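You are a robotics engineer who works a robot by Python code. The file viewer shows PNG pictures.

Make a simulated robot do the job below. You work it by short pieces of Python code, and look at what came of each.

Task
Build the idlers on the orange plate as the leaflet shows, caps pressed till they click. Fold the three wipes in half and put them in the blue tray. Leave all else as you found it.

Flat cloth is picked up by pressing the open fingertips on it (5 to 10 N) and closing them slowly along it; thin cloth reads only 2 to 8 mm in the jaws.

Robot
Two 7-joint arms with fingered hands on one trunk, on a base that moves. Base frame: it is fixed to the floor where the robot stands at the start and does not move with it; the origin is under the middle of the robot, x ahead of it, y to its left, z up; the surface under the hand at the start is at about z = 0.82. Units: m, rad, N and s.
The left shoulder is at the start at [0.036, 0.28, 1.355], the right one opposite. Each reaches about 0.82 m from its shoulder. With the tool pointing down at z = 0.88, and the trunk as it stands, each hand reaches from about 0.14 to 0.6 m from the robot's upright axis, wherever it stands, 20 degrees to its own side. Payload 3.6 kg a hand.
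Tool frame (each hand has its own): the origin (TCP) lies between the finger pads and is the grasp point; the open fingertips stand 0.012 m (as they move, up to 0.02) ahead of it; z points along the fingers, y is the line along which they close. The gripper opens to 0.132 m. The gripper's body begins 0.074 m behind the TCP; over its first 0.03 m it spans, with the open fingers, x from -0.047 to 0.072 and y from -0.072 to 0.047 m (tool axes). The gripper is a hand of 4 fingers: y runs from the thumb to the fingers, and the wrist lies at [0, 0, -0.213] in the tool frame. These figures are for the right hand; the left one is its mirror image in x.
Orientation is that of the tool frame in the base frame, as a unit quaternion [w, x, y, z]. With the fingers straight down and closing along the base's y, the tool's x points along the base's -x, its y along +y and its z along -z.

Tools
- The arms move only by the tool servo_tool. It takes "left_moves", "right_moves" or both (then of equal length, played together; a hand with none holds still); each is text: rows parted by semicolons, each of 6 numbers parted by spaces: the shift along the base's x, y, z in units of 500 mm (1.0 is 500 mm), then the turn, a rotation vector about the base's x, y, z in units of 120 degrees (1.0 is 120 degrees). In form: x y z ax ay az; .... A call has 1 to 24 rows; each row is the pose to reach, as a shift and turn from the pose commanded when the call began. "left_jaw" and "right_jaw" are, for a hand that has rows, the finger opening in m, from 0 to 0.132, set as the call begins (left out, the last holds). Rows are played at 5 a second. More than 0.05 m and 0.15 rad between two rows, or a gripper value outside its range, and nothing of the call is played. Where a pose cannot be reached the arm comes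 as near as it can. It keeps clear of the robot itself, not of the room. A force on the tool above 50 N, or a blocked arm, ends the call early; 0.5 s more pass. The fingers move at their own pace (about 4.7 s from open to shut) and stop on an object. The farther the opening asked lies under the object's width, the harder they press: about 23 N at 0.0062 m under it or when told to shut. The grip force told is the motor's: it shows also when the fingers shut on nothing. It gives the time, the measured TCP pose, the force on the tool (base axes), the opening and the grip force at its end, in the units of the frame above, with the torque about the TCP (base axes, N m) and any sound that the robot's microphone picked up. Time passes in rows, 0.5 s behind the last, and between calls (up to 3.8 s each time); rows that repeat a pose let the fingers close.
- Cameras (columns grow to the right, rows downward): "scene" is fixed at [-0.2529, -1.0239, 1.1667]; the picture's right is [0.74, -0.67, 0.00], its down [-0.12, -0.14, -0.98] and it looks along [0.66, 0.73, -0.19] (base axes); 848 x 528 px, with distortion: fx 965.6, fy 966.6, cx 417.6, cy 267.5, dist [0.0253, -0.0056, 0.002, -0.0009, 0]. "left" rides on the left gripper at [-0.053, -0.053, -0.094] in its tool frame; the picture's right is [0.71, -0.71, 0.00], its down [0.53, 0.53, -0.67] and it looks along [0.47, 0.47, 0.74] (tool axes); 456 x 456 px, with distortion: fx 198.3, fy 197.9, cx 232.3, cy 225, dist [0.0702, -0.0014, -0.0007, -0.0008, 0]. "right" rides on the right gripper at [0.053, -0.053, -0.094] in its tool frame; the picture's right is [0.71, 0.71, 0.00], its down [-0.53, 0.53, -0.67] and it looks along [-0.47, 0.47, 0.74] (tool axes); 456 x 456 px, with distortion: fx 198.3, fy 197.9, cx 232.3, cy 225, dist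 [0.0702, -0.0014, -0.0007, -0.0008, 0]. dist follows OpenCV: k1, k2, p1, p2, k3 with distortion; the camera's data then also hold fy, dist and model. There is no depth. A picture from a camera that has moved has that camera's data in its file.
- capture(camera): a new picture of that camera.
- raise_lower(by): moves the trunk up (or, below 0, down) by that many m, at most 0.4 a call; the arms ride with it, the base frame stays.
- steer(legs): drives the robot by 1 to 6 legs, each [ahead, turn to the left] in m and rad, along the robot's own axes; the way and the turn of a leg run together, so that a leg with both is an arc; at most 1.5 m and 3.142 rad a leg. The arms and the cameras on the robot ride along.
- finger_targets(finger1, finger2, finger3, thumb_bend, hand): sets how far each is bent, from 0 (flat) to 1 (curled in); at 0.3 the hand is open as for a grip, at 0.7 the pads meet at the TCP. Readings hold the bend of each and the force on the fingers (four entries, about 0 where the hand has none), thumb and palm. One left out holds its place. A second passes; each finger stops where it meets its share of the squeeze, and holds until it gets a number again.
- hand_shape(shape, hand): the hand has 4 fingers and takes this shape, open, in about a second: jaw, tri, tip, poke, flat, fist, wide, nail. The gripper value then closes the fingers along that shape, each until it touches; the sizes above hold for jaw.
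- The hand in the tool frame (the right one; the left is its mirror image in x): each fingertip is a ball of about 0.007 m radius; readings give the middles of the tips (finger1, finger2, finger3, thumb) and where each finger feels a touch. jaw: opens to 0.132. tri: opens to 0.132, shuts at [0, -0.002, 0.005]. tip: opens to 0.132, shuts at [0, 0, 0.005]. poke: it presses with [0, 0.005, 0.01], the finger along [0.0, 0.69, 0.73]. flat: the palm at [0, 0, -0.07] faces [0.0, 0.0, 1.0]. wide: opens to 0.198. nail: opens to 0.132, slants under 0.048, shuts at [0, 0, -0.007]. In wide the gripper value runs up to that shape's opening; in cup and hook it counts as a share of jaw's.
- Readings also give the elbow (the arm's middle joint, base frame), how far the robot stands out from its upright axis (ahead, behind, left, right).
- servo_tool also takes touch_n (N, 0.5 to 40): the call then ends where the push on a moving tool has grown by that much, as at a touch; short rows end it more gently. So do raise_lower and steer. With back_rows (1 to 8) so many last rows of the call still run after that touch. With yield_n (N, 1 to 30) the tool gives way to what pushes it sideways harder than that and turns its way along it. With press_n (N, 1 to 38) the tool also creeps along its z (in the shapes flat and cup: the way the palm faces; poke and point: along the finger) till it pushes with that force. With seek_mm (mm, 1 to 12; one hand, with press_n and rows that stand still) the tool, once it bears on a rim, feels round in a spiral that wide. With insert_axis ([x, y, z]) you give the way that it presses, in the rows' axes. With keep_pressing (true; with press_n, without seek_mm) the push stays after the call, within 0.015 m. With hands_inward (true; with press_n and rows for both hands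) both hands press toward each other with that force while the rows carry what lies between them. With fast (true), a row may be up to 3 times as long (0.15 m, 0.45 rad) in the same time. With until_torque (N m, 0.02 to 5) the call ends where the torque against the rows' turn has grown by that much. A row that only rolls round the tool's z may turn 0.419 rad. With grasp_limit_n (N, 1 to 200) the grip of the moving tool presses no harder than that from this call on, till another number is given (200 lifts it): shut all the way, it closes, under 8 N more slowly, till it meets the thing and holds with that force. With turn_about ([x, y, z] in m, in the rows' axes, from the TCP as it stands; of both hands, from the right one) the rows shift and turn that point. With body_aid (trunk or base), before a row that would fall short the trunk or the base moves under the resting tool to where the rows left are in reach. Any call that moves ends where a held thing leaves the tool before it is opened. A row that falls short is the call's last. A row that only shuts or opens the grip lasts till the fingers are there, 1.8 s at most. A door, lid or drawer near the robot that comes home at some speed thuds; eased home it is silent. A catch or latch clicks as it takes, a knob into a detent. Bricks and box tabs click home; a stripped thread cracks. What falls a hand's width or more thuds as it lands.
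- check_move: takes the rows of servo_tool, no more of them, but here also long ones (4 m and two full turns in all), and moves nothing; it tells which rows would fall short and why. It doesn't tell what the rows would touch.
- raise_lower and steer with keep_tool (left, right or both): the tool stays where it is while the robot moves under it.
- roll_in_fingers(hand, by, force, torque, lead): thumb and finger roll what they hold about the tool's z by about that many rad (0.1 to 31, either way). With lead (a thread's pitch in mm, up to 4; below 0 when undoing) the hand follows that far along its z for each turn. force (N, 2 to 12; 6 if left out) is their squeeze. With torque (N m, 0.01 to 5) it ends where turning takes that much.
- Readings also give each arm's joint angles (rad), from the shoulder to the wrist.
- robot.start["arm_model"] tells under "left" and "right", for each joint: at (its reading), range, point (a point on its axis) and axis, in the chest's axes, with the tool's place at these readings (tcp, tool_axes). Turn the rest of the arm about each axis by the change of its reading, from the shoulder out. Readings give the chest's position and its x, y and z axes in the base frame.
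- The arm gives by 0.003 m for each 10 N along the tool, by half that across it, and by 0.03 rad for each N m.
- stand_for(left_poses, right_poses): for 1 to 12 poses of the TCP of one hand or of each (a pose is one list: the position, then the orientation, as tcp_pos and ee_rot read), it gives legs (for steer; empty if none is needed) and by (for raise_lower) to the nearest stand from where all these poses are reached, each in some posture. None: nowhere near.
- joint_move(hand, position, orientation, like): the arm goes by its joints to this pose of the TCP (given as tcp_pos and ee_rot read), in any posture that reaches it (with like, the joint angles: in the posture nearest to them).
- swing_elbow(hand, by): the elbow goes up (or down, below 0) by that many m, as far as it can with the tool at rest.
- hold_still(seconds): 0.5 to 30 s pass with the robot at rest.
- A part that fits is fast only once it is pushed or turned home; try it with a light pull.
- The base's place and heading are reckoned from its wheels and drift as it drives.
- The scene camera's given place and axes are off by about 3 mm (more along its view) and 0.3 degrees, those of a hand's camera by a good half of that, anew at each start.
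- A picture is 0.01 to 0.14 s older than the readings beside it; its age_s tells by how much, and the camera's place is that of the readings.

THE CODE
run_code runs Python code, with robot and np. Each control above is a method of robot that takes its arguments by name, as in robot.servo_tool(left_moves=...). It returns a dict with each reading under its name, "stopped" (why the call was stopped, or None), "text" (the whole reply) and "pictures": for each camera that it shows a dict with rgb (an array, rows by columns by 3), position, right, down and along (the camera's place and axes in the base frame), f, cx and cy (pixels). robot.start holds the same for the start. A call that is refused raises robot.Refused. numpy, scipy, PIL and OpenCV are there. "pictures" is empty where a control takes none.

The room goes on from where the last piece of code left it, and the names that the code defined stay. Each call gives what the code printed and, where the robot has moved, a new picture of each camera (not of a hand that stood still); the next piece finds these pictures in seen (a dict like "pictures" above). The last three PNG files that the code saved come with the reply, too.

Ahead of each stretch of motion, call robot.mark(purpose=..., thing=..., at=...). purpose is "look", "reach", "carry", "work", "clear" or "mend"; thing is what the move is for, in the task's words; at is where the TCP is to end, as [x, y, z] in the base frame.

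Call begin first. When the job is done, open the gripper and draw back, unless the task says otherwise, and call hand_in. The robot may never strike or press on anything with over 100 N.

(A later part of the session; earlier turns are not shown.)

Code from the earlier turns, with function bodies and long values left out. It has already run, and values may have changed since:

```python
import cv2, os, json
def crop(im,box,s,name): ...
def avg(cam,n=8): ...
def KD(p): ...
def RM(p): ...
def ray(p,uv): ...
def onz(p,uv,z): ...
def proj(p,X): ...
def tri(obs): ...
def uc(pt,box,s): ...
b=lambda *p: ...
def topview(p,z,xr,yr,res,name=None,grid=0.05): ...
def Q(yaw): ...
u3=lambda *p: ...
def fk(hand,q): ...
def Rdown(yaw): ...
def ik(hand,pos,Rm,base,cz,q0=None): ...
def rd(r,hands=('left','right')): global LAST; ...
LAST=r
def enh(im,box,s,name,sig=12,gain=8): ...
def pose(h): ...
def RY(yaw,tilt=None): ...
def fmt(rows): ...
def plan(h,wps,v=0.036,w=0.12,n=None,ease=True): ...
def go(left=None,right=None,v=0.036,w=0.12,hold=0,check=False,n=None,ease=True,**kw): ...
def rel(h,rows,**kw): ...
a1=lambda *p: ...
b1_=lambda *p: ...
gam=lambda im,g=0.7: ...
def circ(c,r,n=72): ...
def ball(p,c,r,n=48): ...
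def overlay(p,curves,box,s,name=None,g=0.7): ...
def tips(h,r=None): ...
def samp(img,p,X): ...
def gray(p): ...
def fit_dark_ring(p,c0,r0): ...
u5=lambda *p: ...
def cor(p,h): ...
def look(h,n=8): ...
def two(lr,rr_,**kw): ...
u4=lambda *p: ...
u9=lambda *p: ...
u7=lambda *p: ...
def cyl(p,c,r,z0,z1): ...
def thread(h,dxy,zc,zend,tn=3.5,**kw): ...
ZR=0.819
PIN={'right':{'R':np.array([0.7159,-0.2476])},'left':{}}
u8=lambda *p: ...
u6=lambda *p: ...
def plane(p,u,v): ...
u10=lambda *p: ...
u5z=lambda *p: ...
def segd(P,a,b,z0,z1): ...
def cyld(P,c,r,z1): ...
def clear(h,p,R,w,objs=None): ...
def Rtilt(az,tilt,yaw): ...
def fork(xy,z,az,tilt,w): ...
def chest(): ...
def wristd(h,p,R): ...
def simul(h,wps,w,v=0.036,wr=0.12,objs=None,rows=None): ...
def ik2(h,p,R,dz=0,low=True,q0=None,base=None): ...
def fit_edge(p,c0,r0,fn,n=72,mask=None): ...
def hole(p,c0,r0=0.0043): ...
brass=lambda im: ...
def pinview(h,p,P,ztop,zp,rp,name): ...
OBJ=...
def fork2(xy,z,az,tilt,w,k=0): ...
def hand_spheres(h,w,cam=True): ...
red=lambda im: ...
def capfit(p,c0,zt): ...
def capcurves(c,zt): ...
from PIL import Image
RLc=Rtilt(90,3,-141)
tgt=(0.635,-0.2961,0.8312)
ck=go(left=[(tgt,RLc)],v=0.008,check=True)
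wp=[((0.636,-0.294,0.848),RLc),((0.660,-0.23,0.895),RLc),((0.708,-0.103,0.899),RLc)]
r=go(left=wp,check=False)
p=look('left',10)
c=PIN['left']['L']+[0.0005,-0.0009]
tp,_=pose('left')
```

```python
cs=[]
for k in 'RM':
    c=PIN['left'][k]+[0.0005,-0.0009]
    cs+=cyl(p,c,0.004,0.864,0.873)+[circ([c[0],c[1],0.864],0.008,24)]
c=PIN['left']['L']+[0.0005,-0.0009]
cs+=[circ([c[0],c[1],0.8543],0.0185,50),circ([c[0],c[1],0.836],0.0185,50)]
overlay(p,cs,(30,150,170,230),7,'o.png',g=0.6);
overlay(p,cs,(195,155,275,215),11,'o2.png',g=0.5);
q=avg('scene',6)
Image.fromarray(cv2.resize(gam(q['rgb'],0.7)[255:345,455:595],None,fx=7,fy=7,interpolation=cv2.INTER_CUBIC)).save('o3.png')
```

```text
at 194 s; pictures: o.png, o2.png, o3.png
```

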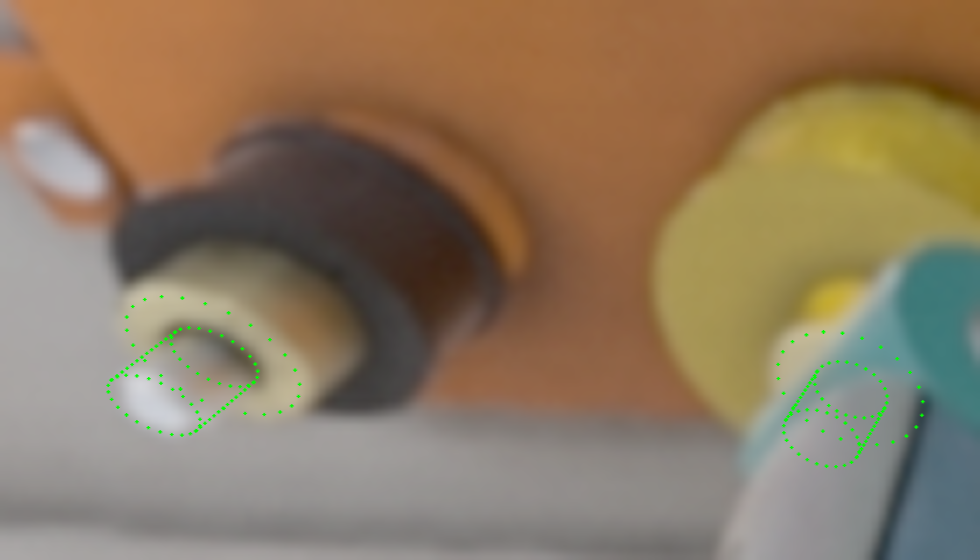

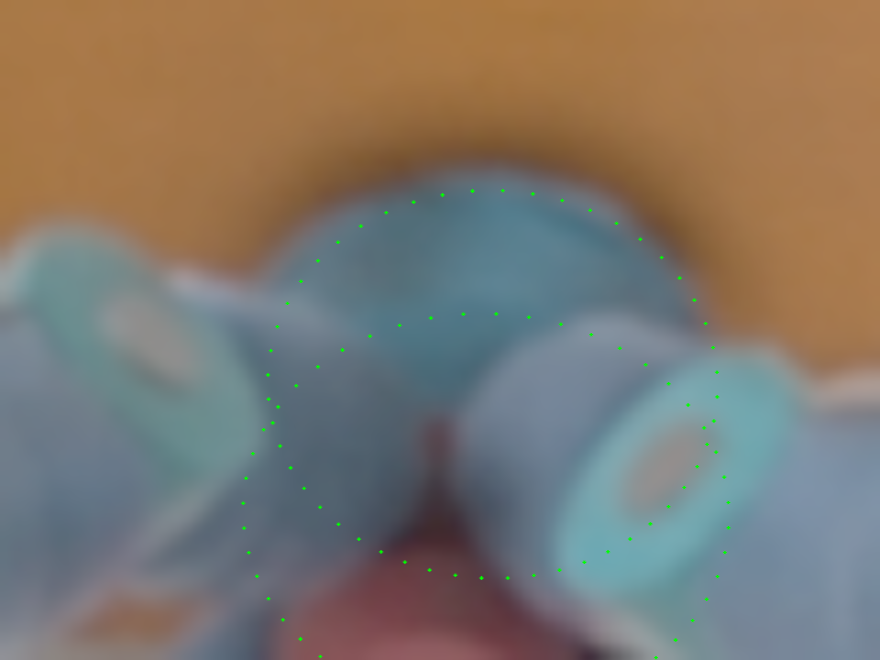

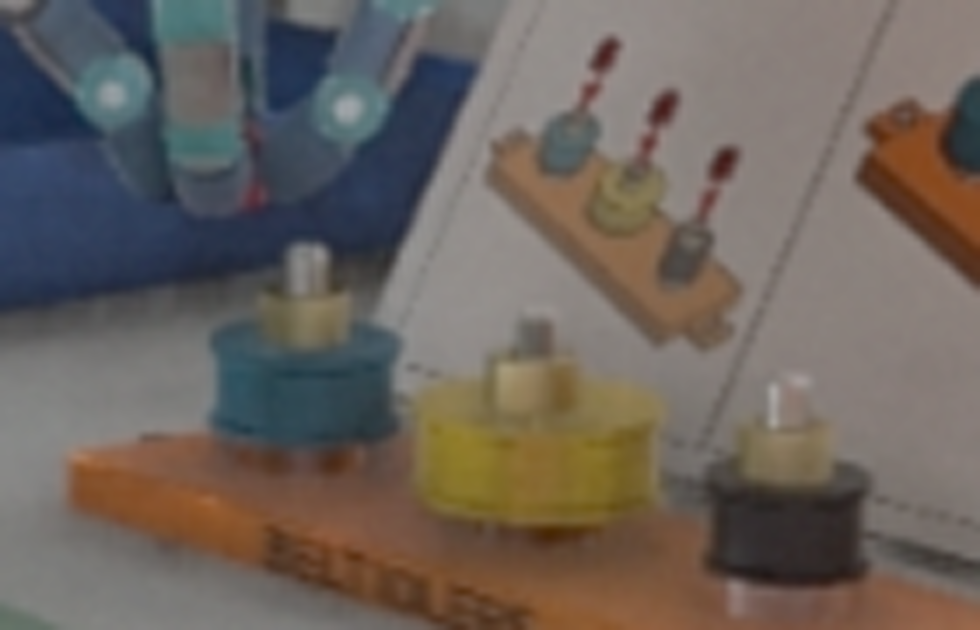

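```python
robot.mark(purpose='carry',thing='cap',at=[0.7295,-0.1039,0.879])
tp,_=pose('left')
T=np.array([0.7297,-0.1039])
d=T-tp[:2]
rows=[[d[0]*.2,d[1]*.2,-0.0005],[d[0]*.45,d[1]*.45,-0.0015],[d[0]*.7,d[1]*.7,-0.003],[d[0]*.9,d[1]*.9,-0.005],[d[0],d[1],-0.007]]
z=-0.007
while tp[2]+z>0.8775:
    z-=0.0016; rows.append([d[0],d[1],z])
r=rel('left',rows,touch_n=4)
print(r.get('left_touch'))
```

```text
t 197.1 stopped: stopped in row 12 (left hand): the force on the tool changed by as much as was asked; the commanded pose now lies on the row's line, as far along as the tool got
left pos [ 0.7303 -0.1043  0.8843] q [ 0.025  0.942  0.335 -0.009] F [1.3, 0.6, 0.9] T [0.03, -0.04, 0.01] w 0.0104 g 13.7 elb [0.6211, 0.175, 1.0838] 
   ff [12.3, 13.6, 13.9, 0.0, 13.6, 0.0] j [1.059, 0.468, -0.981, 1.45, 1.127, -1.618, 0.391]
  >> left joints allow a turn about the tool's z of: [3.491, -2.967] | stopped in row 12 (left hand): the force on the tool changed by as much as was asked; the commanded pose now lies on the row's line, as far along as the tool got
[[-0.0079, 0.0002, 0.0039], [-0.0003, 0.0085, 0.0041], [0.0081, -0.0003, 0.0048], [0.0004, -0.0068, 0.004]]
at 197 s; pictures: scene, left
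```

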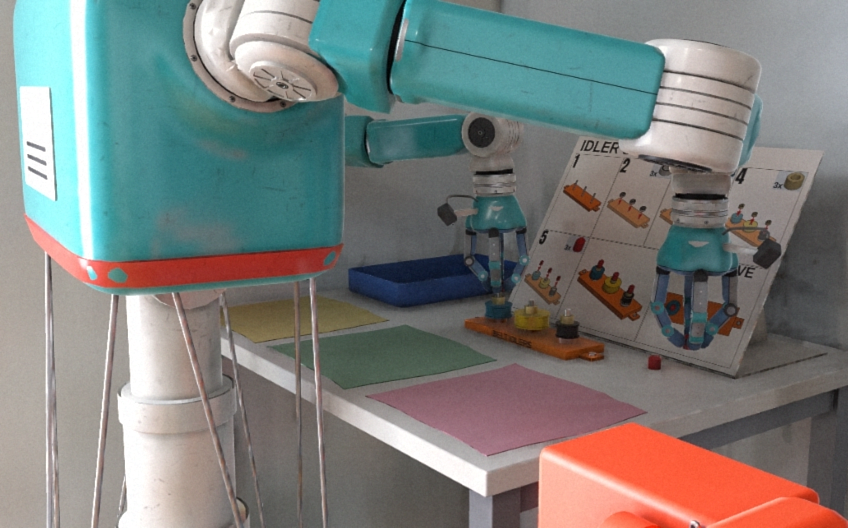

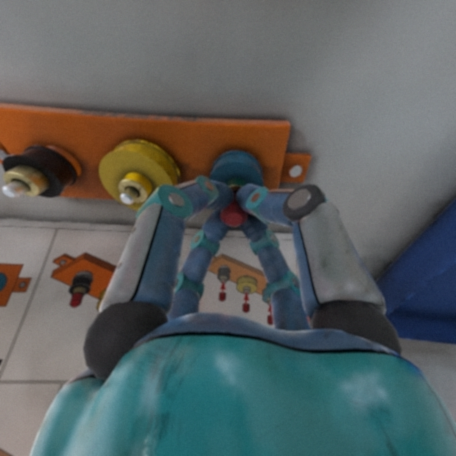

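```python
robot.mark(purpose='work',thing='cap',at=[0.7305,-0.1042,0.879])
r=rel('left',[[0.0005,0.0002,0]]*6,press_n=20,insert_axis=[0,0,-1])
print(r.get('left_touch'))
```

```text
t 198.8 stopped: None
left pos [ 0.7314 -0.1043  0.8747] q [ 0.026  0.942  0.334 -0.006] F [0.8, 4.3, 18.7] T [0.07, -0.02, 0.01] w 0.0108 g 14.4 elb [0.6189, 0.174, 1.0791] 
   ff [14.7, 14.9, 17.0, 0.0, 17.4, 0.0] j [1.047, 0.459, -0.99, 1.429, 1.11, -1.595, 0.375]
  >> left joints allow a turn about the tool's z of: [3.316, -3.142] | heard: snap
[[-0.0078, 0.0, 0.0036], [-0.0005, 0.0088, 0.0043], [0.0083, 0.001, 0.0048], [-0.0006, -0.0072, 0.0055]]
at 199 s; pictures: scene, left
```

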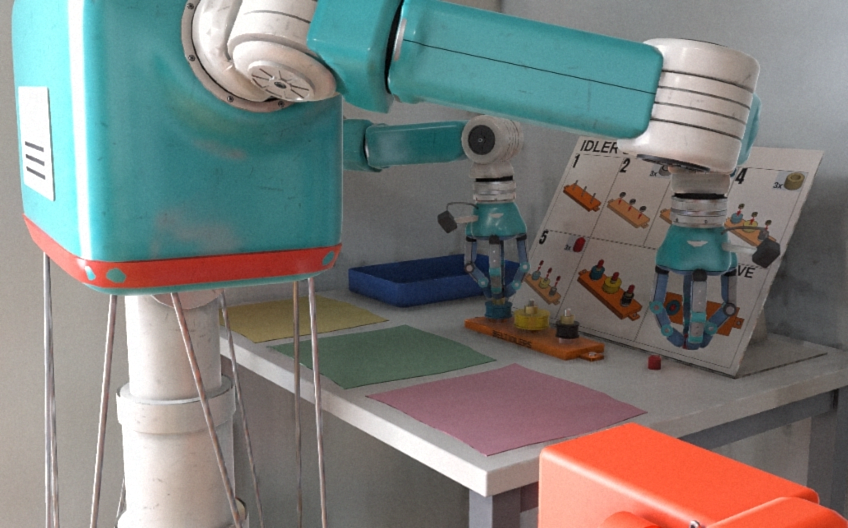

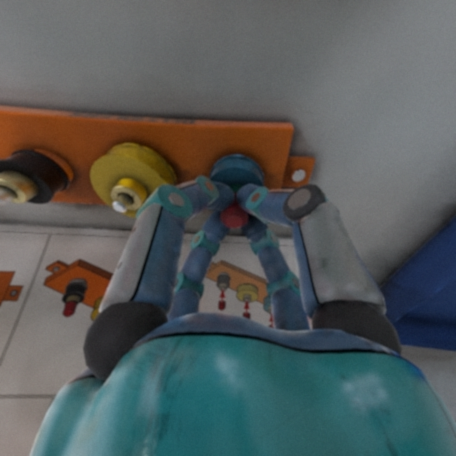

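```python
robot.mark(purpose='work',thing='cap',at=[0.731,-0.104,0.880])
r=rel('left',[[0,0.0002,0.002],[0,0.0003,0.004],[0,0.0003,0.0055]])
if r['left_contact_force'][2]>-2.0:
    dz=min(0.004,(r['left_contact_force'][2]+4)*0.00045)
    r=rel('left',[[0,0,dz/2],[0,0,dz]])
```

```text
t 199.9 stopped: None
left pos [ 0.7314 -0.1042  0.8754] q [ 0.025  0.942  0.334 -0.008] F [1.7, 2.4, 10.0] T [0.05, -0.02, 0.01] w 0.0108 g 13.5 elb [0.619, 0.1739, 1.0801] 
   ff [14.5, 14.9, 16.4, 0.0, 15.6, 0.1] j [1.049, 0.461, -0.99, 1.431, 1.114, -1.6, 0.379]
  >> left joints allow a turn about the tool's z of: [3.316, -3.142]
t 200.8 stopped: None
left pos [ 0.7313 -0.1041  0.8759] q [ 0.024  0.942  0.335 -0.008] F [2.4, 1.4, 4.2] T [0.04, -0.02, 0.0] w 0.0108 g 13.7 elb [0.619, 0.1739, 1.0801] 
   ff [14.0, 14.4, 16.0, 0.0, 14.4, 0.0] j [1.049, 0.461, -0.988, 1.433, 1.115, -1.604, 0.379]
  >> left joints allow a turn about the tool's z of: [3.491, -2.967]
at 201 s; pictures: scene
```

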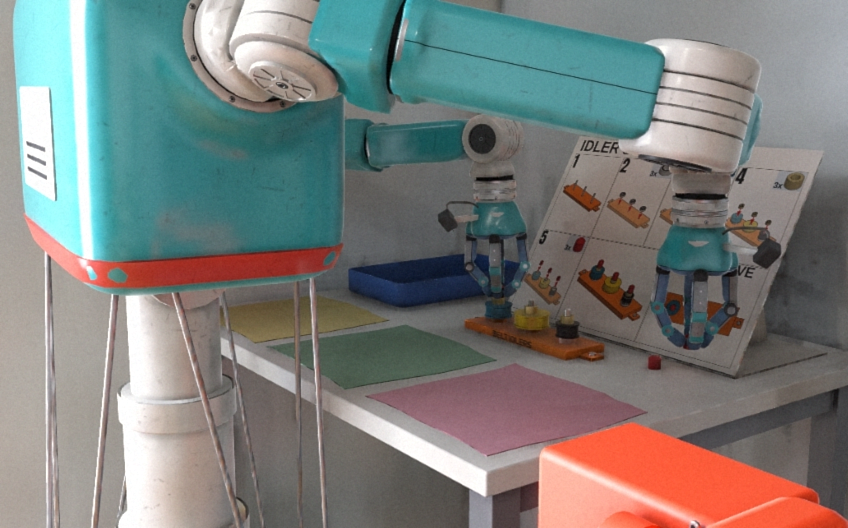

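```python
r=rel('left',[[0.0003,0.0001,0.002],[0.0005,0.0002,0.004],[0.0006,0.0002,0.0055]])
```

```text
t 201.9 stopped: None
left pos [ 0.7317 -0.1038  0.877 ] q [ 0.024  0.942  0.335 -0.009] F [0.4, -1.5, -7.8] T [0.04, 0.0, 0.02] w 0.0104 g 14.1 elb [0.619, 0.1749, 1.0799] 
   ff [13.7, 13.1, 12.8, 0.1, 12.7, 0.1] j [1.051, 0.463, -0.986, 1.436, 1.119, -1.607, 0.38]
  >> left joints allow a turn about the tool's z of: [3.491, -2.967]
at 202 s; pictures: scene
```

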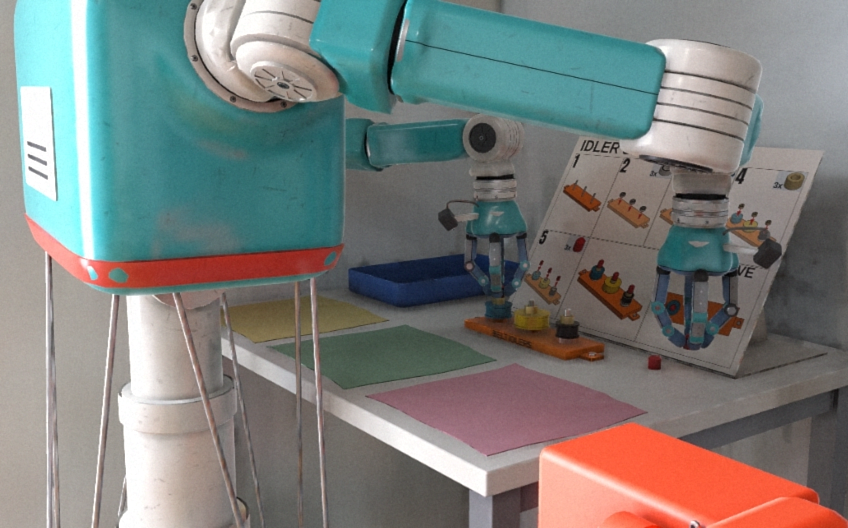

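```python
OBJ={'teal':((0.731,-0.105),0.02,0.882),'yel':((0.723,-0.175),0.025,0.875),'blk':((0.715,-0.245),0.016,0.875)}
RL=RY(-141); RR=RY(39)
for P in [(0.60,-0.13,0.91),(0.52,-0.17,0.88),(0.505,-0.245,0.83)]:
    print(P,ik2('left',P,RL,low=False), wristd('left',np.array(P),RL))
wl=[((0.7317,-0.1038,0.897),RLc),((0.69,-0.112,0.912),RL),((0.52,-0.17,0.88),RL)]
wr=[((0.670,-0.45,0.893),RR),((0.69,-0.39,0.90),RR),((0.7125,-0.293,0.901),RR)]
simul('left',wl,0.028); simul('right',wr,0.01)
go(left=wl,right=wr,check=True)
go(left=[((0.69,-0.112,0.912),RL),((0.52,-0.17,0.88),RL),((0.52,-0.17,0.881),RL),((0.52,-0.17,0.88),RL)],right=[((0.670,-0.45,0.893),RR),((0.7125,-0.293,0.901),RR),((0.7252,-0.179,0.90),RR),((0.7252,-0.179,0.87),RR)],check=True);
```

```text
(0.6, -0.13, 0.91) {'err': 0.0, 'el': array([0.612, 0.153, 1.065]), 'd': 0.411, 'q': array([ 1.03,  0.38, -1.04,  1.84,  1.11, -1.82,  0.81])} (np.float64(0.412), np.float64(0.18))
(0.52, -0.17, 0.88) {'err': 0.0, 'el': array([0.583, 0.106, 1.031]), 'd': 0.406, 'q': array([ 0.97,  0.19, -1.15,  1.86,  0.99, -1.84,  0.99])} (np.float64(0.407), np.float64(0.129))
(0.505, -0.245, 0.83) {'err': 0.0, 'el': array([0.55 , 0.04 , 1.025]), 'd': 0.481, 'q': array([ 0.98, -0.04, -1.22,  1.49,  0.89, -1.7 ,  0.92])} (np.float64(0.481), np.float64(0.061))
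9 rows {'leaf': (72, 4), 'tray': (156, 4), 'table': (51, 0), 'wall': (352, 6), 'teal': (1, 3), 'yel': (30, 0), 'blk': (92, 4)} d max 0.489 elbow y bound 0.2
7 rows {'leaf': (78, 4), 'tray': (344, 4), 'table': (64, 0), 'wall': (555, 6), 'teal': (143, 4), 'yel': (76, 4), 'blk': (25, 1)} d max 0.521 elbow y bound -0.17
9 rows: every row is in reach
left fingertips at the last pose, as now bent (base frame): [[0.51, -0.177, 0.878], [0.528, -0.18, 0.878], [0.528, -0.163, 0.878], [0.513, -0.162, 0.878]]
right fingertips at the last pose, as now bent (base frame): [[0.703, -0.3, 0.896], [0.704, -0.283, 0.896], [0.72, -0.286, 0.896], [0.718, -0.3, 0.896]]
12 rows: every row is in reach
left fingertips at the last pose, as now bent (base frame): [[0.51, -0.177, 0.878], [0.528, -0.18, 0.878], [0.528, -0.163, 0.878], [0.513, -0.162, 0.878]]
right fingertips at the last pose, as now bent (base frame): [[0.716, -0.186, 0.865], [0.716, -0.169, 0.865], [0.733, -0.172, 0.865], [0.73, -0.186, 0.865]]
at 202 s; pictures: scene
```

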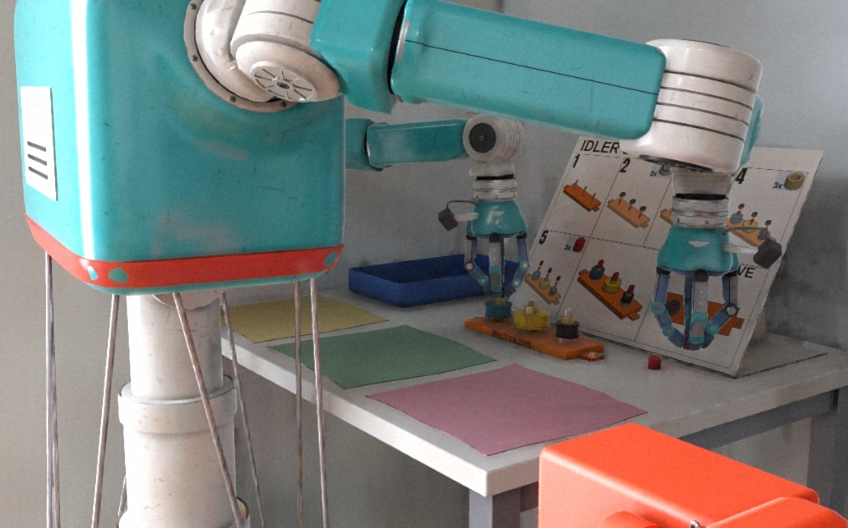

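```python
robot.mark(purpose='clear',thing='cap',at=[0.52,-0.17,0.88])
r=rel('left',[[0,0,-0.002]],left_jaw=0.032)
tp,_=pose('left')
wl=[((tp[0],tp[1],0.900),RLc),((0.70,-0.110,0.914),RL),((0.52,-0.17,0.88),RL)]
simul('left',wl,0.03)
if LAST['left_width']>0.022:
    robot.mark(purpose='carry',thing='cap',at=[0.7168,-0.2494,0.88])
    r=go(left=wl,right=wr,n=11)
    print(r['right_touch'],r['right_fingertips'])
    p=look('right',10)
    c=PIN['right']['R']+[0.0002,0.0015-0.0007]
    tp,_=pose('right')
    overlay(p,cyl(p,c,0.004,0.866,0.875)+[circ([c[0],c[1],0.866],0.008,24)]+capcurves(tp[:2]+[0.0002,0.0015],tp[2]-0.0142),(180,175,290,285),8,'o.png',g=0.6);
```

```text
t 202.8 stopped: None
left pos [ 0.7319 -0.1038  0.8789] q [ 0.025  0.942  0.335 -0.009] F [-0.2, -0.1, 0.1] T [0.02, -0.02, 0.0] w 0.0248 g 0.1 elb [0.6201, 0.1749, 1.0811] 
   ff [0.0, 0.0, 0.1, 0.0, 0.1, 0.0] j [1.051, 0.464, -0.983, 1.436, 1.119, -1.607, 0.379]
  >> left joints allow a turn about the tool's z of: [3.316, -2.967]
9 rows {'leaf': (72, 4), 'tray': (157, 4), 'table': (51, 0), 'wall': (352, 6), 'teal': (3, 3), 'yel': (31, 0), 'blk': (91, 4)} d max 0.489 elbow y bound 0.199
t 205.5 stopped: None
left pos [ 0.5193 -0.17    0.8792] q [0.    0.943 0.331 0.001] F [-0.2, 0.1, 0.2] T [-0.01, -0.01, 0.0] w 0.0324 g 0.0 elb [0.603, 0.1049, 1.0638] 
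   ff [0.0, 0.0, 0.0, 0.1, 0.0, 0.1] j [1.084, 0.239, -1.248, 1.862, 1.093, -1.721, 1.065]
right pos [ 0.7122 -0.2928  0.9011] q [ 0.    -0.333  0.943 -0.001] F [0.0, 0.1, 0.3] T [-0.03, 0.0, 0.01] w 0.0094 g 20.1 elb [0.4949, -0.4832, 1.1431] 
   ff [19.8, 22.2, 19.8, 0.0, 13.9, 0.1] j [1.285, 0.456, -1.225, 1.279, -1.798, 1.497, 1.714]
  >> left joints allow a turn about the tool's z of: [4.189, -2.094] | right joints allow a turn about the tool's z of: [1.745, -4.712]
[[0.0084, 0.0012, 0.0055], [0.0001, 0.0094, 0.0052], [-0.0072, -0.0007, 0.0055], [-0.0003, -0.0061, 0.0047]] [[0.0111, 0.0, 0.0054], [0.0003, 0.0125, 0.0048], [-0.012, 0.0001, 0.0052], [-0.0003, -0.009, 0.0048]]
at 206 s; pictures: scene, right, left, o.png
```

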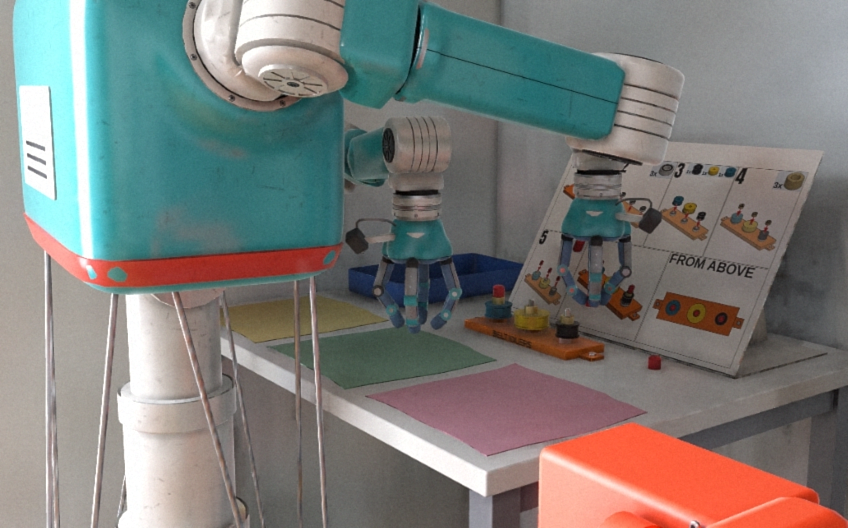

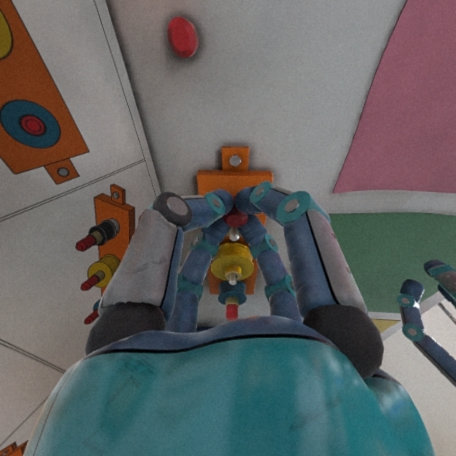

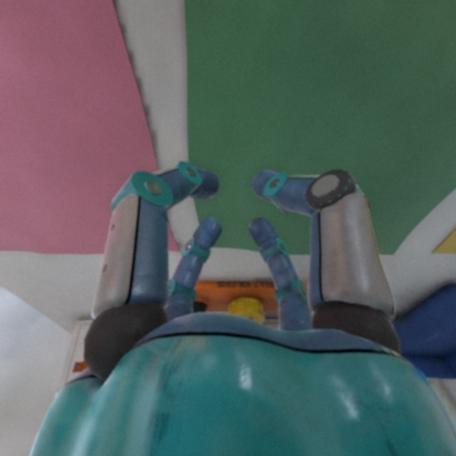

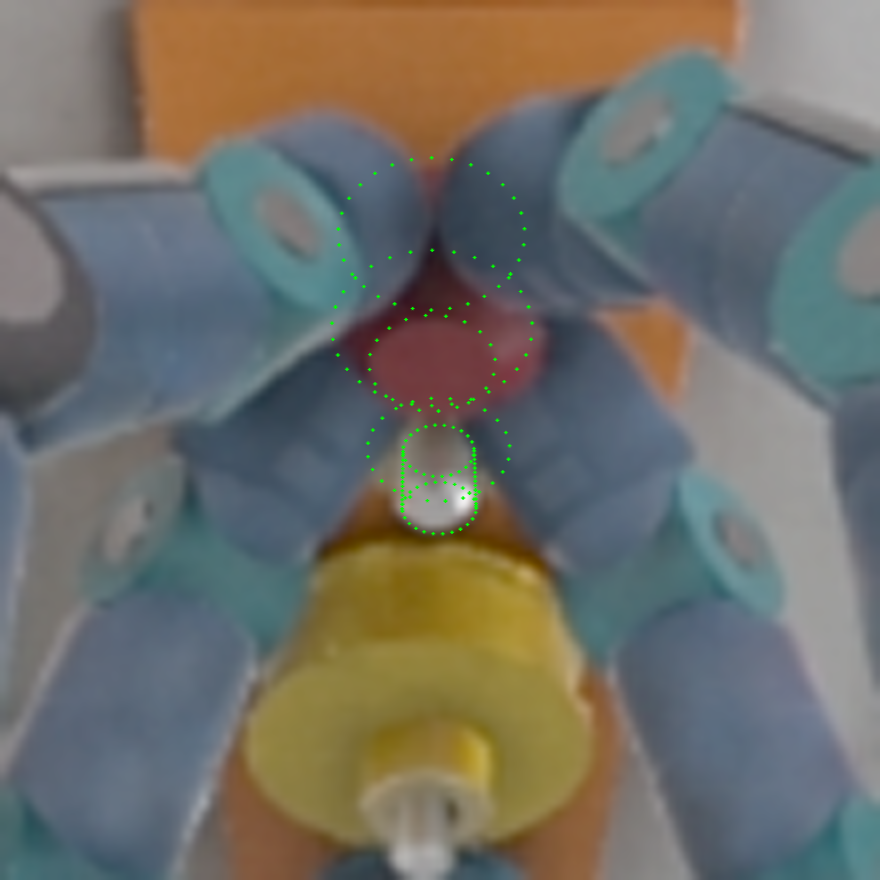

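```python
c2,s=capfit(p,(0.738,-0.378),ZR); print('cap2',c2,s)
overlay(p,capcurves(c2,ZR),(150,5,220,75),8,'o.png');
robot.mark(purpose='carry',thing='cap',at=[0.7169,-0.2491,0.881])
def capdown(h,T,zend):
    tp,_=pose(h); d=np.array(T)-tp[:2]; dz=(zend+0.0135)-tp[2]
    rows=[[d[0]*a,d[1]*a,dz*b] for a,b in ((.15,.05),(.4,.2),(.68,.42),(.9,.7),(1,1))]
    z=dz
    while tp[2]+z>zend-0.001:
        z-=0.0016; rows.append([d[0],d[1],z])
    return rel(h,rows,touch_n=4)
r=capdown('right',(0.7169,-0.2491),0.880)
```

```text
cap2 [ 0.735  -0.3781] 6.853348854087141
t 209.8 stopped: stopped in row 15 (right hand): the force on the tool changed by as much as was asked; the commanded pose now lies on the row's line, as far along as the tool got
right pos [ 0.7171 -0.2488  0.8821] q [ 0.001 -0.332  0.943 -0.001] F [-0.5, -0.7, 2.8] T [-0.06, 0.0, 0.01] w 0.0097 g 20.4 elb [0.505, -0.4429, 1.134] 
   ff [20.3, 22.8, 19.4, 0.1, 14.4, 0.1] j [1.297, 0.323, -1.251, 1.164, -1.822, 1.466, 1.737]
  >> right joints allow a turn about the tool's z of: [1.571, -4.712] | stopped in row 15 (right hand): the force on the tool changed by as much as was asked; the commanded pose now lies on the row's line, as far along as the tool got
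at 210 s; pictures: scene, right, o.png
```

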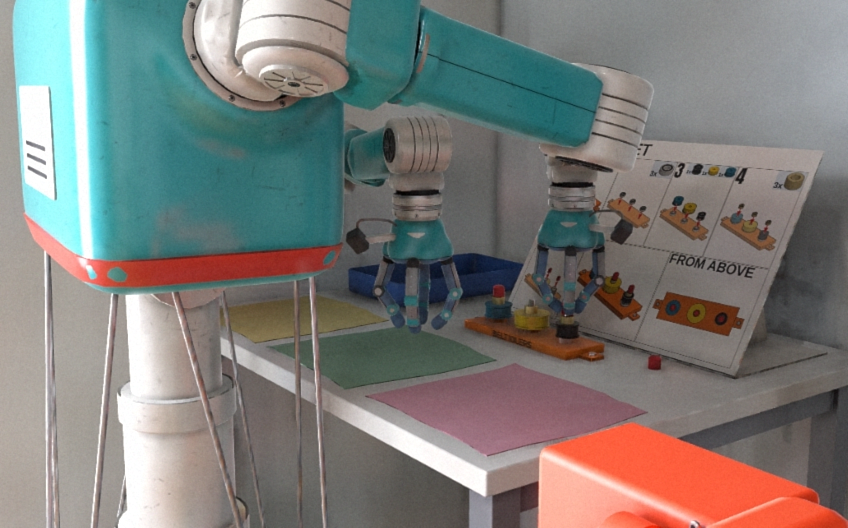

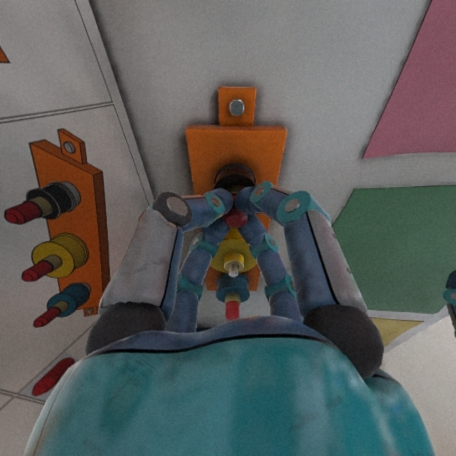

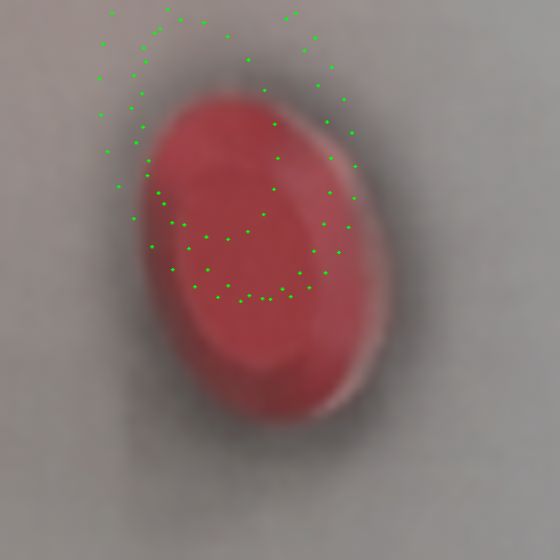

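```python
c0=onz(p,(183,37),ZR+0.008); c2,s=capfit(p,c0[:2],ZR); print('cap2',c0,c2,s)
overlay(p,capcurves(c2,ZR),(150,5,220,75),8,'o.png');
robot.mark(purpose='work',thing='cap',at=[0.717,-0.249,0.879])
r=rel('right',[[0,0,0]]*5,press_n=18,insert_axis=[0,0,-1])
```

```text
cap2 [ 0.734  -0.3723  0.827 ] [ 0.7345 -0.372 ] 32.38689289971553
t 211.3 stopped: None
right pos [ 0.7171 -0.2492  0.8779] q [ 0.003 -0.333  0.943 -0.001] F [-2.7, -2.8, 17.0] T [-0.09, -0.01, 0.04] w 0.0104 g 20.5 elb [0.5039, -0.4418, 1.132] 
   ff [22.3, 23.4, 19.1, 0.0, 16.3, 0.0] j [1.292, 0.318, -1.255, 1.154, -1.829, 1.456, 1.731]
  >> right joints allow a turn about the tool's z of: [1.571, -4.712] | heard: snap
at 211 s; pictures: scene, right, o.png
```

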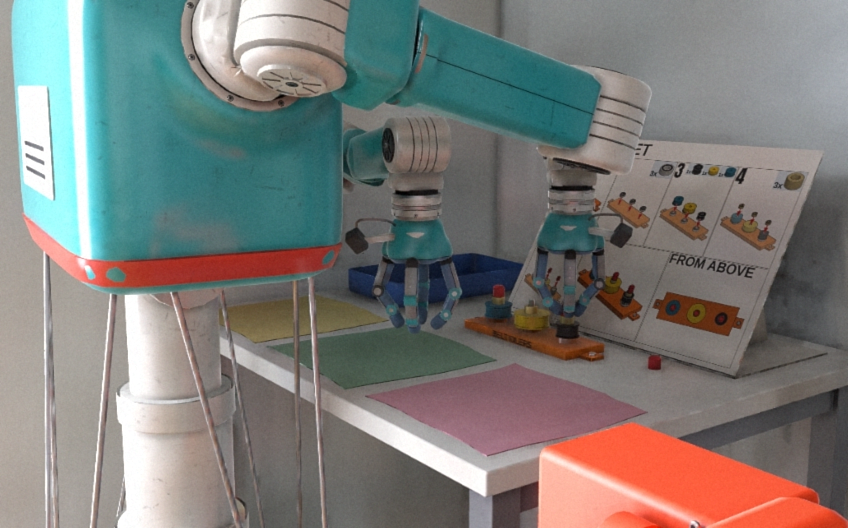

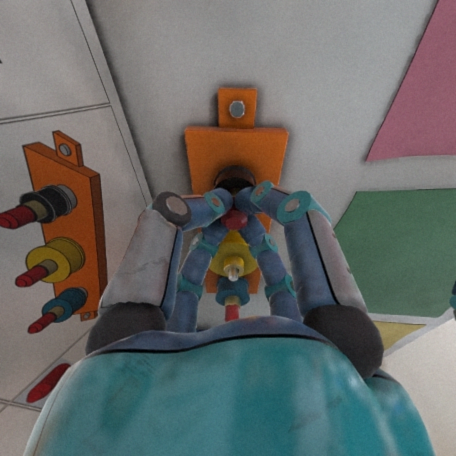

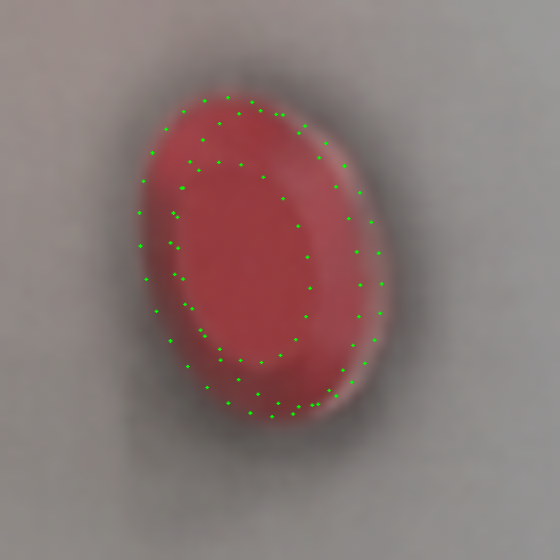

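```python
robot.mark(purpose='work',thing='cap',at=[0.717,-0.249,0.880])
r=rel('right',[[0,0,0.004],[0,0,0.008],[0,0,0.0105],[0,0,0.012]])
OBJ={'teal':((0.731,-0.105),0.02,0.882),'yel':((0.725,-0.178),0.025,0.875),'blk':((0.716,-0.247),0.016,0.858),'cap':((0.716,-0.247),0.008,0.884),'pl':((0.712,-0.285),0.03,0.833)}
tp,_=pose('right')
wr=[((tp[0],tp[1],0.903),RR),((0.721,-0.285,0.906),RR),((0.7335,-0.362,0.872),RR),((0.7343,-0.3735,0.853),RR)]
simul('right',wr,0.03); print(clear('right',np.array([0.7343,-0.3735,0.833]),RR,0.032))
```

```text
t 212.7 stopped: None
right pos [ 0.7171 -0.2491  0.8804] q [ 0.001 -0.333  0.943 -0.001] F [0.1, 0.2, -2.4] T [-0.05, -0.07, -0.02] w 0.0097 g 19.8 elb [0.5038, -0.4441, 1.1329] 
   ff [19.2, 22.0, 19.0, 0.0, 13.8, 0.1] j [1.295, 0.325, -1.253, 1.168, -1.824, 1.463, 1.738]
  >> right joints allow a turn about the tool's z of: [1.571, -4.712]
7 rows {'leaf': (21, 4), 'tray': (298, 4), 'table': (24, 0), 'wall': (510, 6), 'teal': (97, 4), 'yel': (32, 2), 'blk': (30, 1), 'cap': (9, 1), 'pl': (34, 4)} d max 0.547 elbow y bound -0.163
{'leaf': (11, 4), 'tray': (408, 4), 'table': (4, 0), 'wall': (633, 6), 'teal': (204, 4), 'yel': (126, 4), 'blk': (66, 4), 'cap': (74, 4), 'pl': (23, 4)}
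at 213 s; pictures: scene
```

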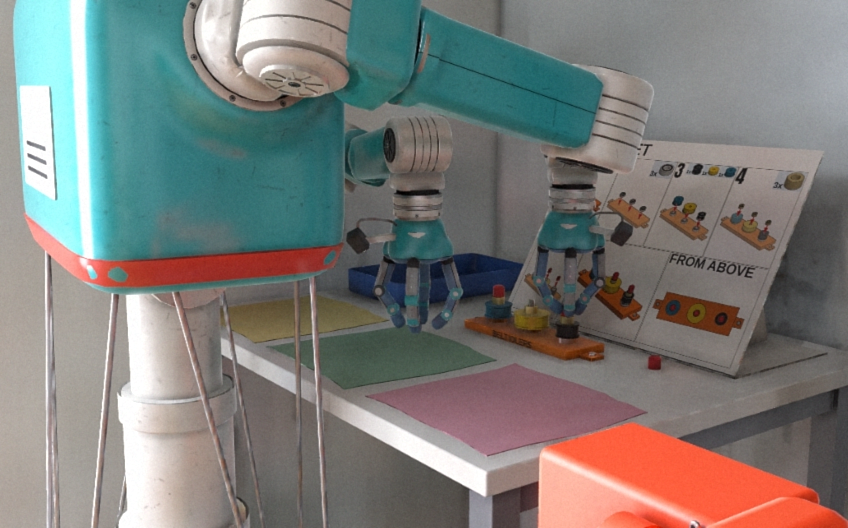

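```python
robot.mark(purpose='clear',thing='cap',at=[0.717,-0.249,0.903])
r=rel('right',[[0,0,0]],right_jaw=0.028)
tp,_=pose('right')
wr=[((tp[0],tp[1],0.903),RR),((0.721,-0.285,0.906),RR),((0.7335,-0.362,0.874),RR),((0.7343,-0.3735,0.855),RR)]
if LAST['right_width']>0.021:
    robot.mark(purpose='reach',thing='cap',at=[0.7343,-0.3735,0.833])
    r=go(right=wr,n=9)
    p=look('right',8)
    c2,s=capfit(p,c2,ZR); print(c2,s)
    overlay(p,capcurves(c2,ZR),(180,150,290,260),8,'o.png');
```

```text
t 213.8 stopped: None
right pos [ 0.717  -0.2488  0.8818] q [ 0.001 -0.333  0.943 -0.001] F [-0.2, 0.2, 0.4] T [-0.04, -0.01, 0.01] w 0.0292 g 0.0 elb [0.505, -0.4431, 1.134] 
   ff [0.1, 0.0, 0.1, 0.0, 0.0, 0.1] j [1.297, 0.323, -1.253, 1.164, -1.822, 1.464, 1.737]
  >> right joints allow a turn about the tool's z of: [1.571, -4.712]
t 216.0 stopped: None
right pos [ 0.7342 -0.3749  0.8541] q [-0.001 -0.335  0.942  0.002] F [0.0, 0.4, 0.4] T [-0.07, 0.03, 0.01] w 0.0292 g 0.0 elb [0.4809, -0.5038, 1.127] 
   ff [0.1, 0.0, 0.1, 0.0, 0.0, 0.1] j [1.211, 0.513, -1.241, 1.091, -1.794, 1.393, 1.457]
  >> right joints allow a turn about the tool's z of: [1.571, -4.363]
[ 0.7338 -0.3721] 16.15916315570683
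at 216 s; pictures: scene, right, o.png
```

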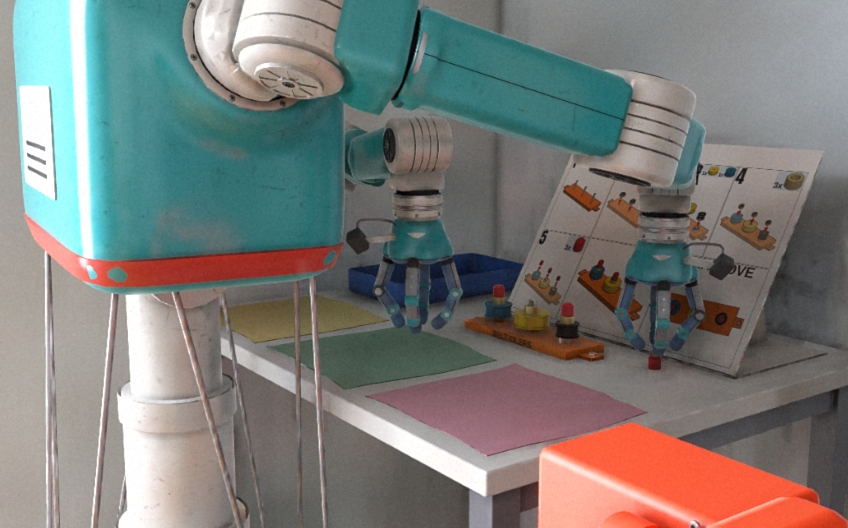

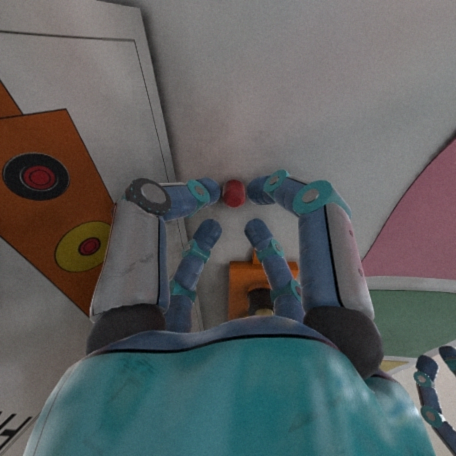

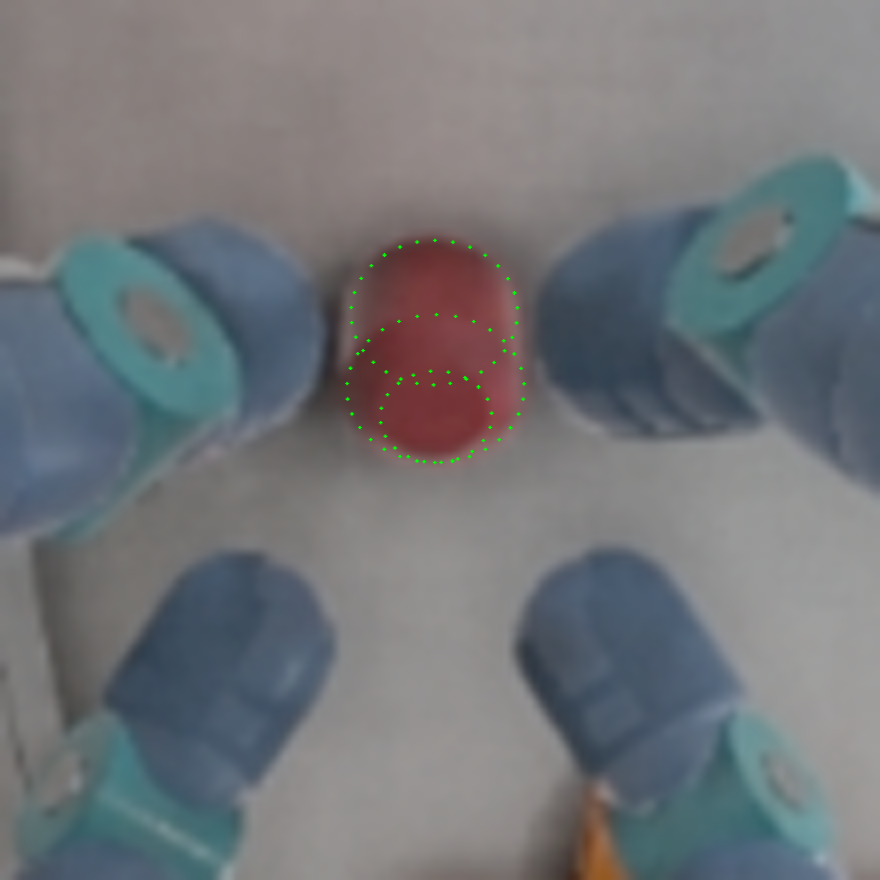

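```python
robot.mark(purpose='reach',thing='cap',at=[0.7336,-0.3737,0.8332])
r=go(right=[((0.7336,-0.3737,0.846),RR),((0.7336,-0.3737,0.8332),RR)],v=0.008,touch_n=5)
if not r['stopped']:
    r=rel('right',[[0,0,0]]*2,right_jaw=0.0,grasp_limit_n=14)
    print(r.get('right_touch'),r['right_fingertips'])
OBJ['cap']=((0.716,-0.247),0.008,0.884)
wr=[((0.733,-0.372,0.852),RR),((0.727,-0.325,0.900),RR),((0.722,-0.265,0.910),RR),((0.7215,-0.222,0.908),RR)]
simul('right',wr,0.01); go(right=wr,check=True);
```

```text
t 217.5 stopped: None
right pos [ 0.7336 -0.3728  0.8336] q [-0.001 -0.335  0.942  0.002] F [-0.1, 0.7, 0.6] T [-0.11, 0.0, 0.01] w 0.0292 g 0.1 elb [0.4799, -0.497, 1.1161] 
   ff [0.0, 0.0, 0.1, 0.0, 0.0, 0.1] j [1.189, 0.483, -1.255, 1.049, -1.812, 1.356, 1.443]
  >> right joints allow a turn about the tool's z of: [1.571, -4.363]
t 219.1 stopped: None
right pos [ 0.7336 -0.3725  0.834 ] q [ 0.001 -0.335  0.942  0.001] F [-0.3, 0.6, 1.3] T [-0.1, -0.05, 0.01] w 0.0133 g 9.8 elb [0.4799, -0.497, 1.1161] 
   ff [8.5, 8.5, 8.7, 0.0, 9.0, 0.0] j [1.189, 0.483, -1.255, 1.051, -1.812, 1.356, 1.445]
  >> right joints allow a turn about the tool's z of: [1.571, -4.363]
[[0.008, -0.0007, 0.0048], [-0.0003, 0.007, 0.0043], [-0.0083, -0.0013, 0.0065], [0.0005, -0.0085, 0.0042]] [[0.0124, 0.0004, 0.0054], [0.0007, 0.0107, 0.0056], [-0.0121, 0.0002, 0.0057], [0.0008, -0.0135, 0.0049]]
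8 rows {'leaf': (27, 4), 'tray': (277, 4), 'table': (21, 0), 'wall': (483, 6), 'teal': (79, 4), 'yel': (23, 1), 'blk': (38, 0), 'cap': (13, 0), 'pl': (37, 4)} d max 0.547 elbow y bound -0.161
8 rows: every row is in reach
right fingertips at the last pose, as now bent (base frame): [[0.712, -0.23, 0.903], [0.715, -0.214, 0.903], [0.731, -0.215, 0.903], [0.73, -0.232, 0.903]]
at 219 s; pictures: scene, right
```

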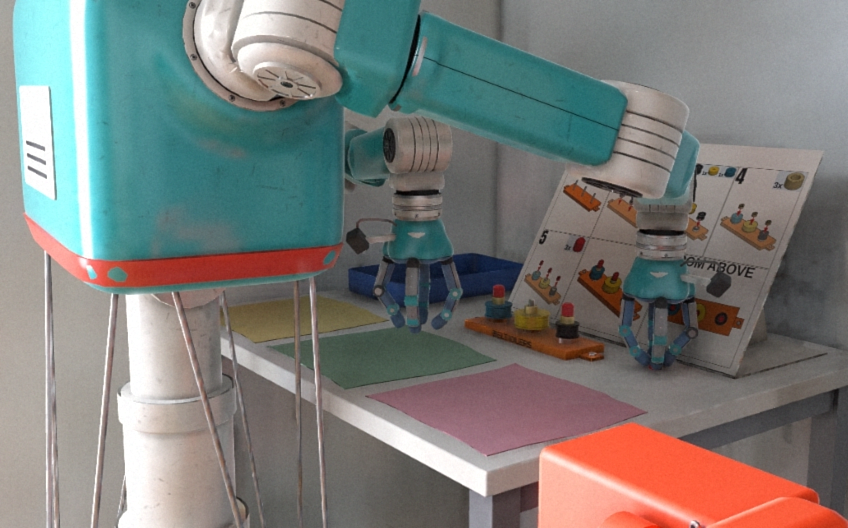

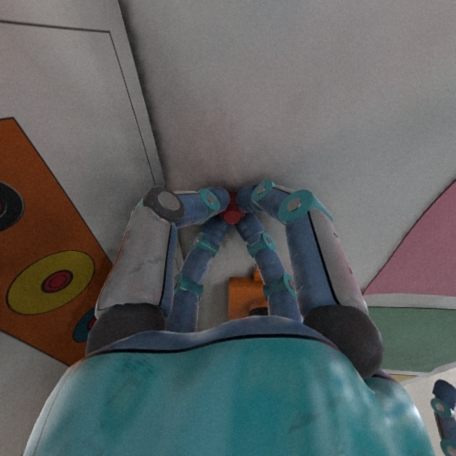

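```python
robot.mark(purpose='carry',thing='cap',at=[0.725,-0.179,0.881])
r=go(right=wr,n=9)
print(r.get('right_touch'),r['right_fingertips'])
p=look('right',10)
c=PIN['right']['M']+[0.0002,0.0015-0.0007]
tp,_=pose('right')
overlay(p,cyl(p,c,0.004,0.866,0.875)+[circ([c[0],c[1],0.866],0.008,24),circ([c[0],c[1],0.856],0.0245,50)]+capcurves(tp[:2]+[0.0002,0.0015],tp[2]-0.015),(180,165,290,275),8,'o.png',g=0.6);
overlay(p,[],(180,165,290,275),8,'o2.png',g=0.6);
```

```text
t 221.3 stopped: None
right pos [ 0.7216 -0.2218  0.908 ] q [ 0.001 -0.331  0.944 -0.002] F [0.0, 0.2, 0.2] T [-0.04, 0.0, 0.01] w 0.0133 g 10.3 elb [0.513, -0.422, 1.1502] 
   ff [9.1, 8.2, 9.1, 0.0, 8.9, 0.0] j [1.363, 0.269, -1.244, 1.124, -1.789, 1.497, 1.766]
  >> right joints allow a turn about the tool's z of: [1.222, -4.712]
[[0.0079, -0.0003, 0.0055], [0.0, 0.0067, 0.0053], [-0.008, 0.0001, 0.0045], [-0.0001, -0.0086, 0.0046]] [[0.0124, 0.0004, 0.0054], [0.0007, 0.0107, 0.0056], [-0.0121, 0.0002, 0.0057], [0.0008, -0.0135, 0.0049]]
at 221 s; pictures: scene, right, o.png, o2.png
```

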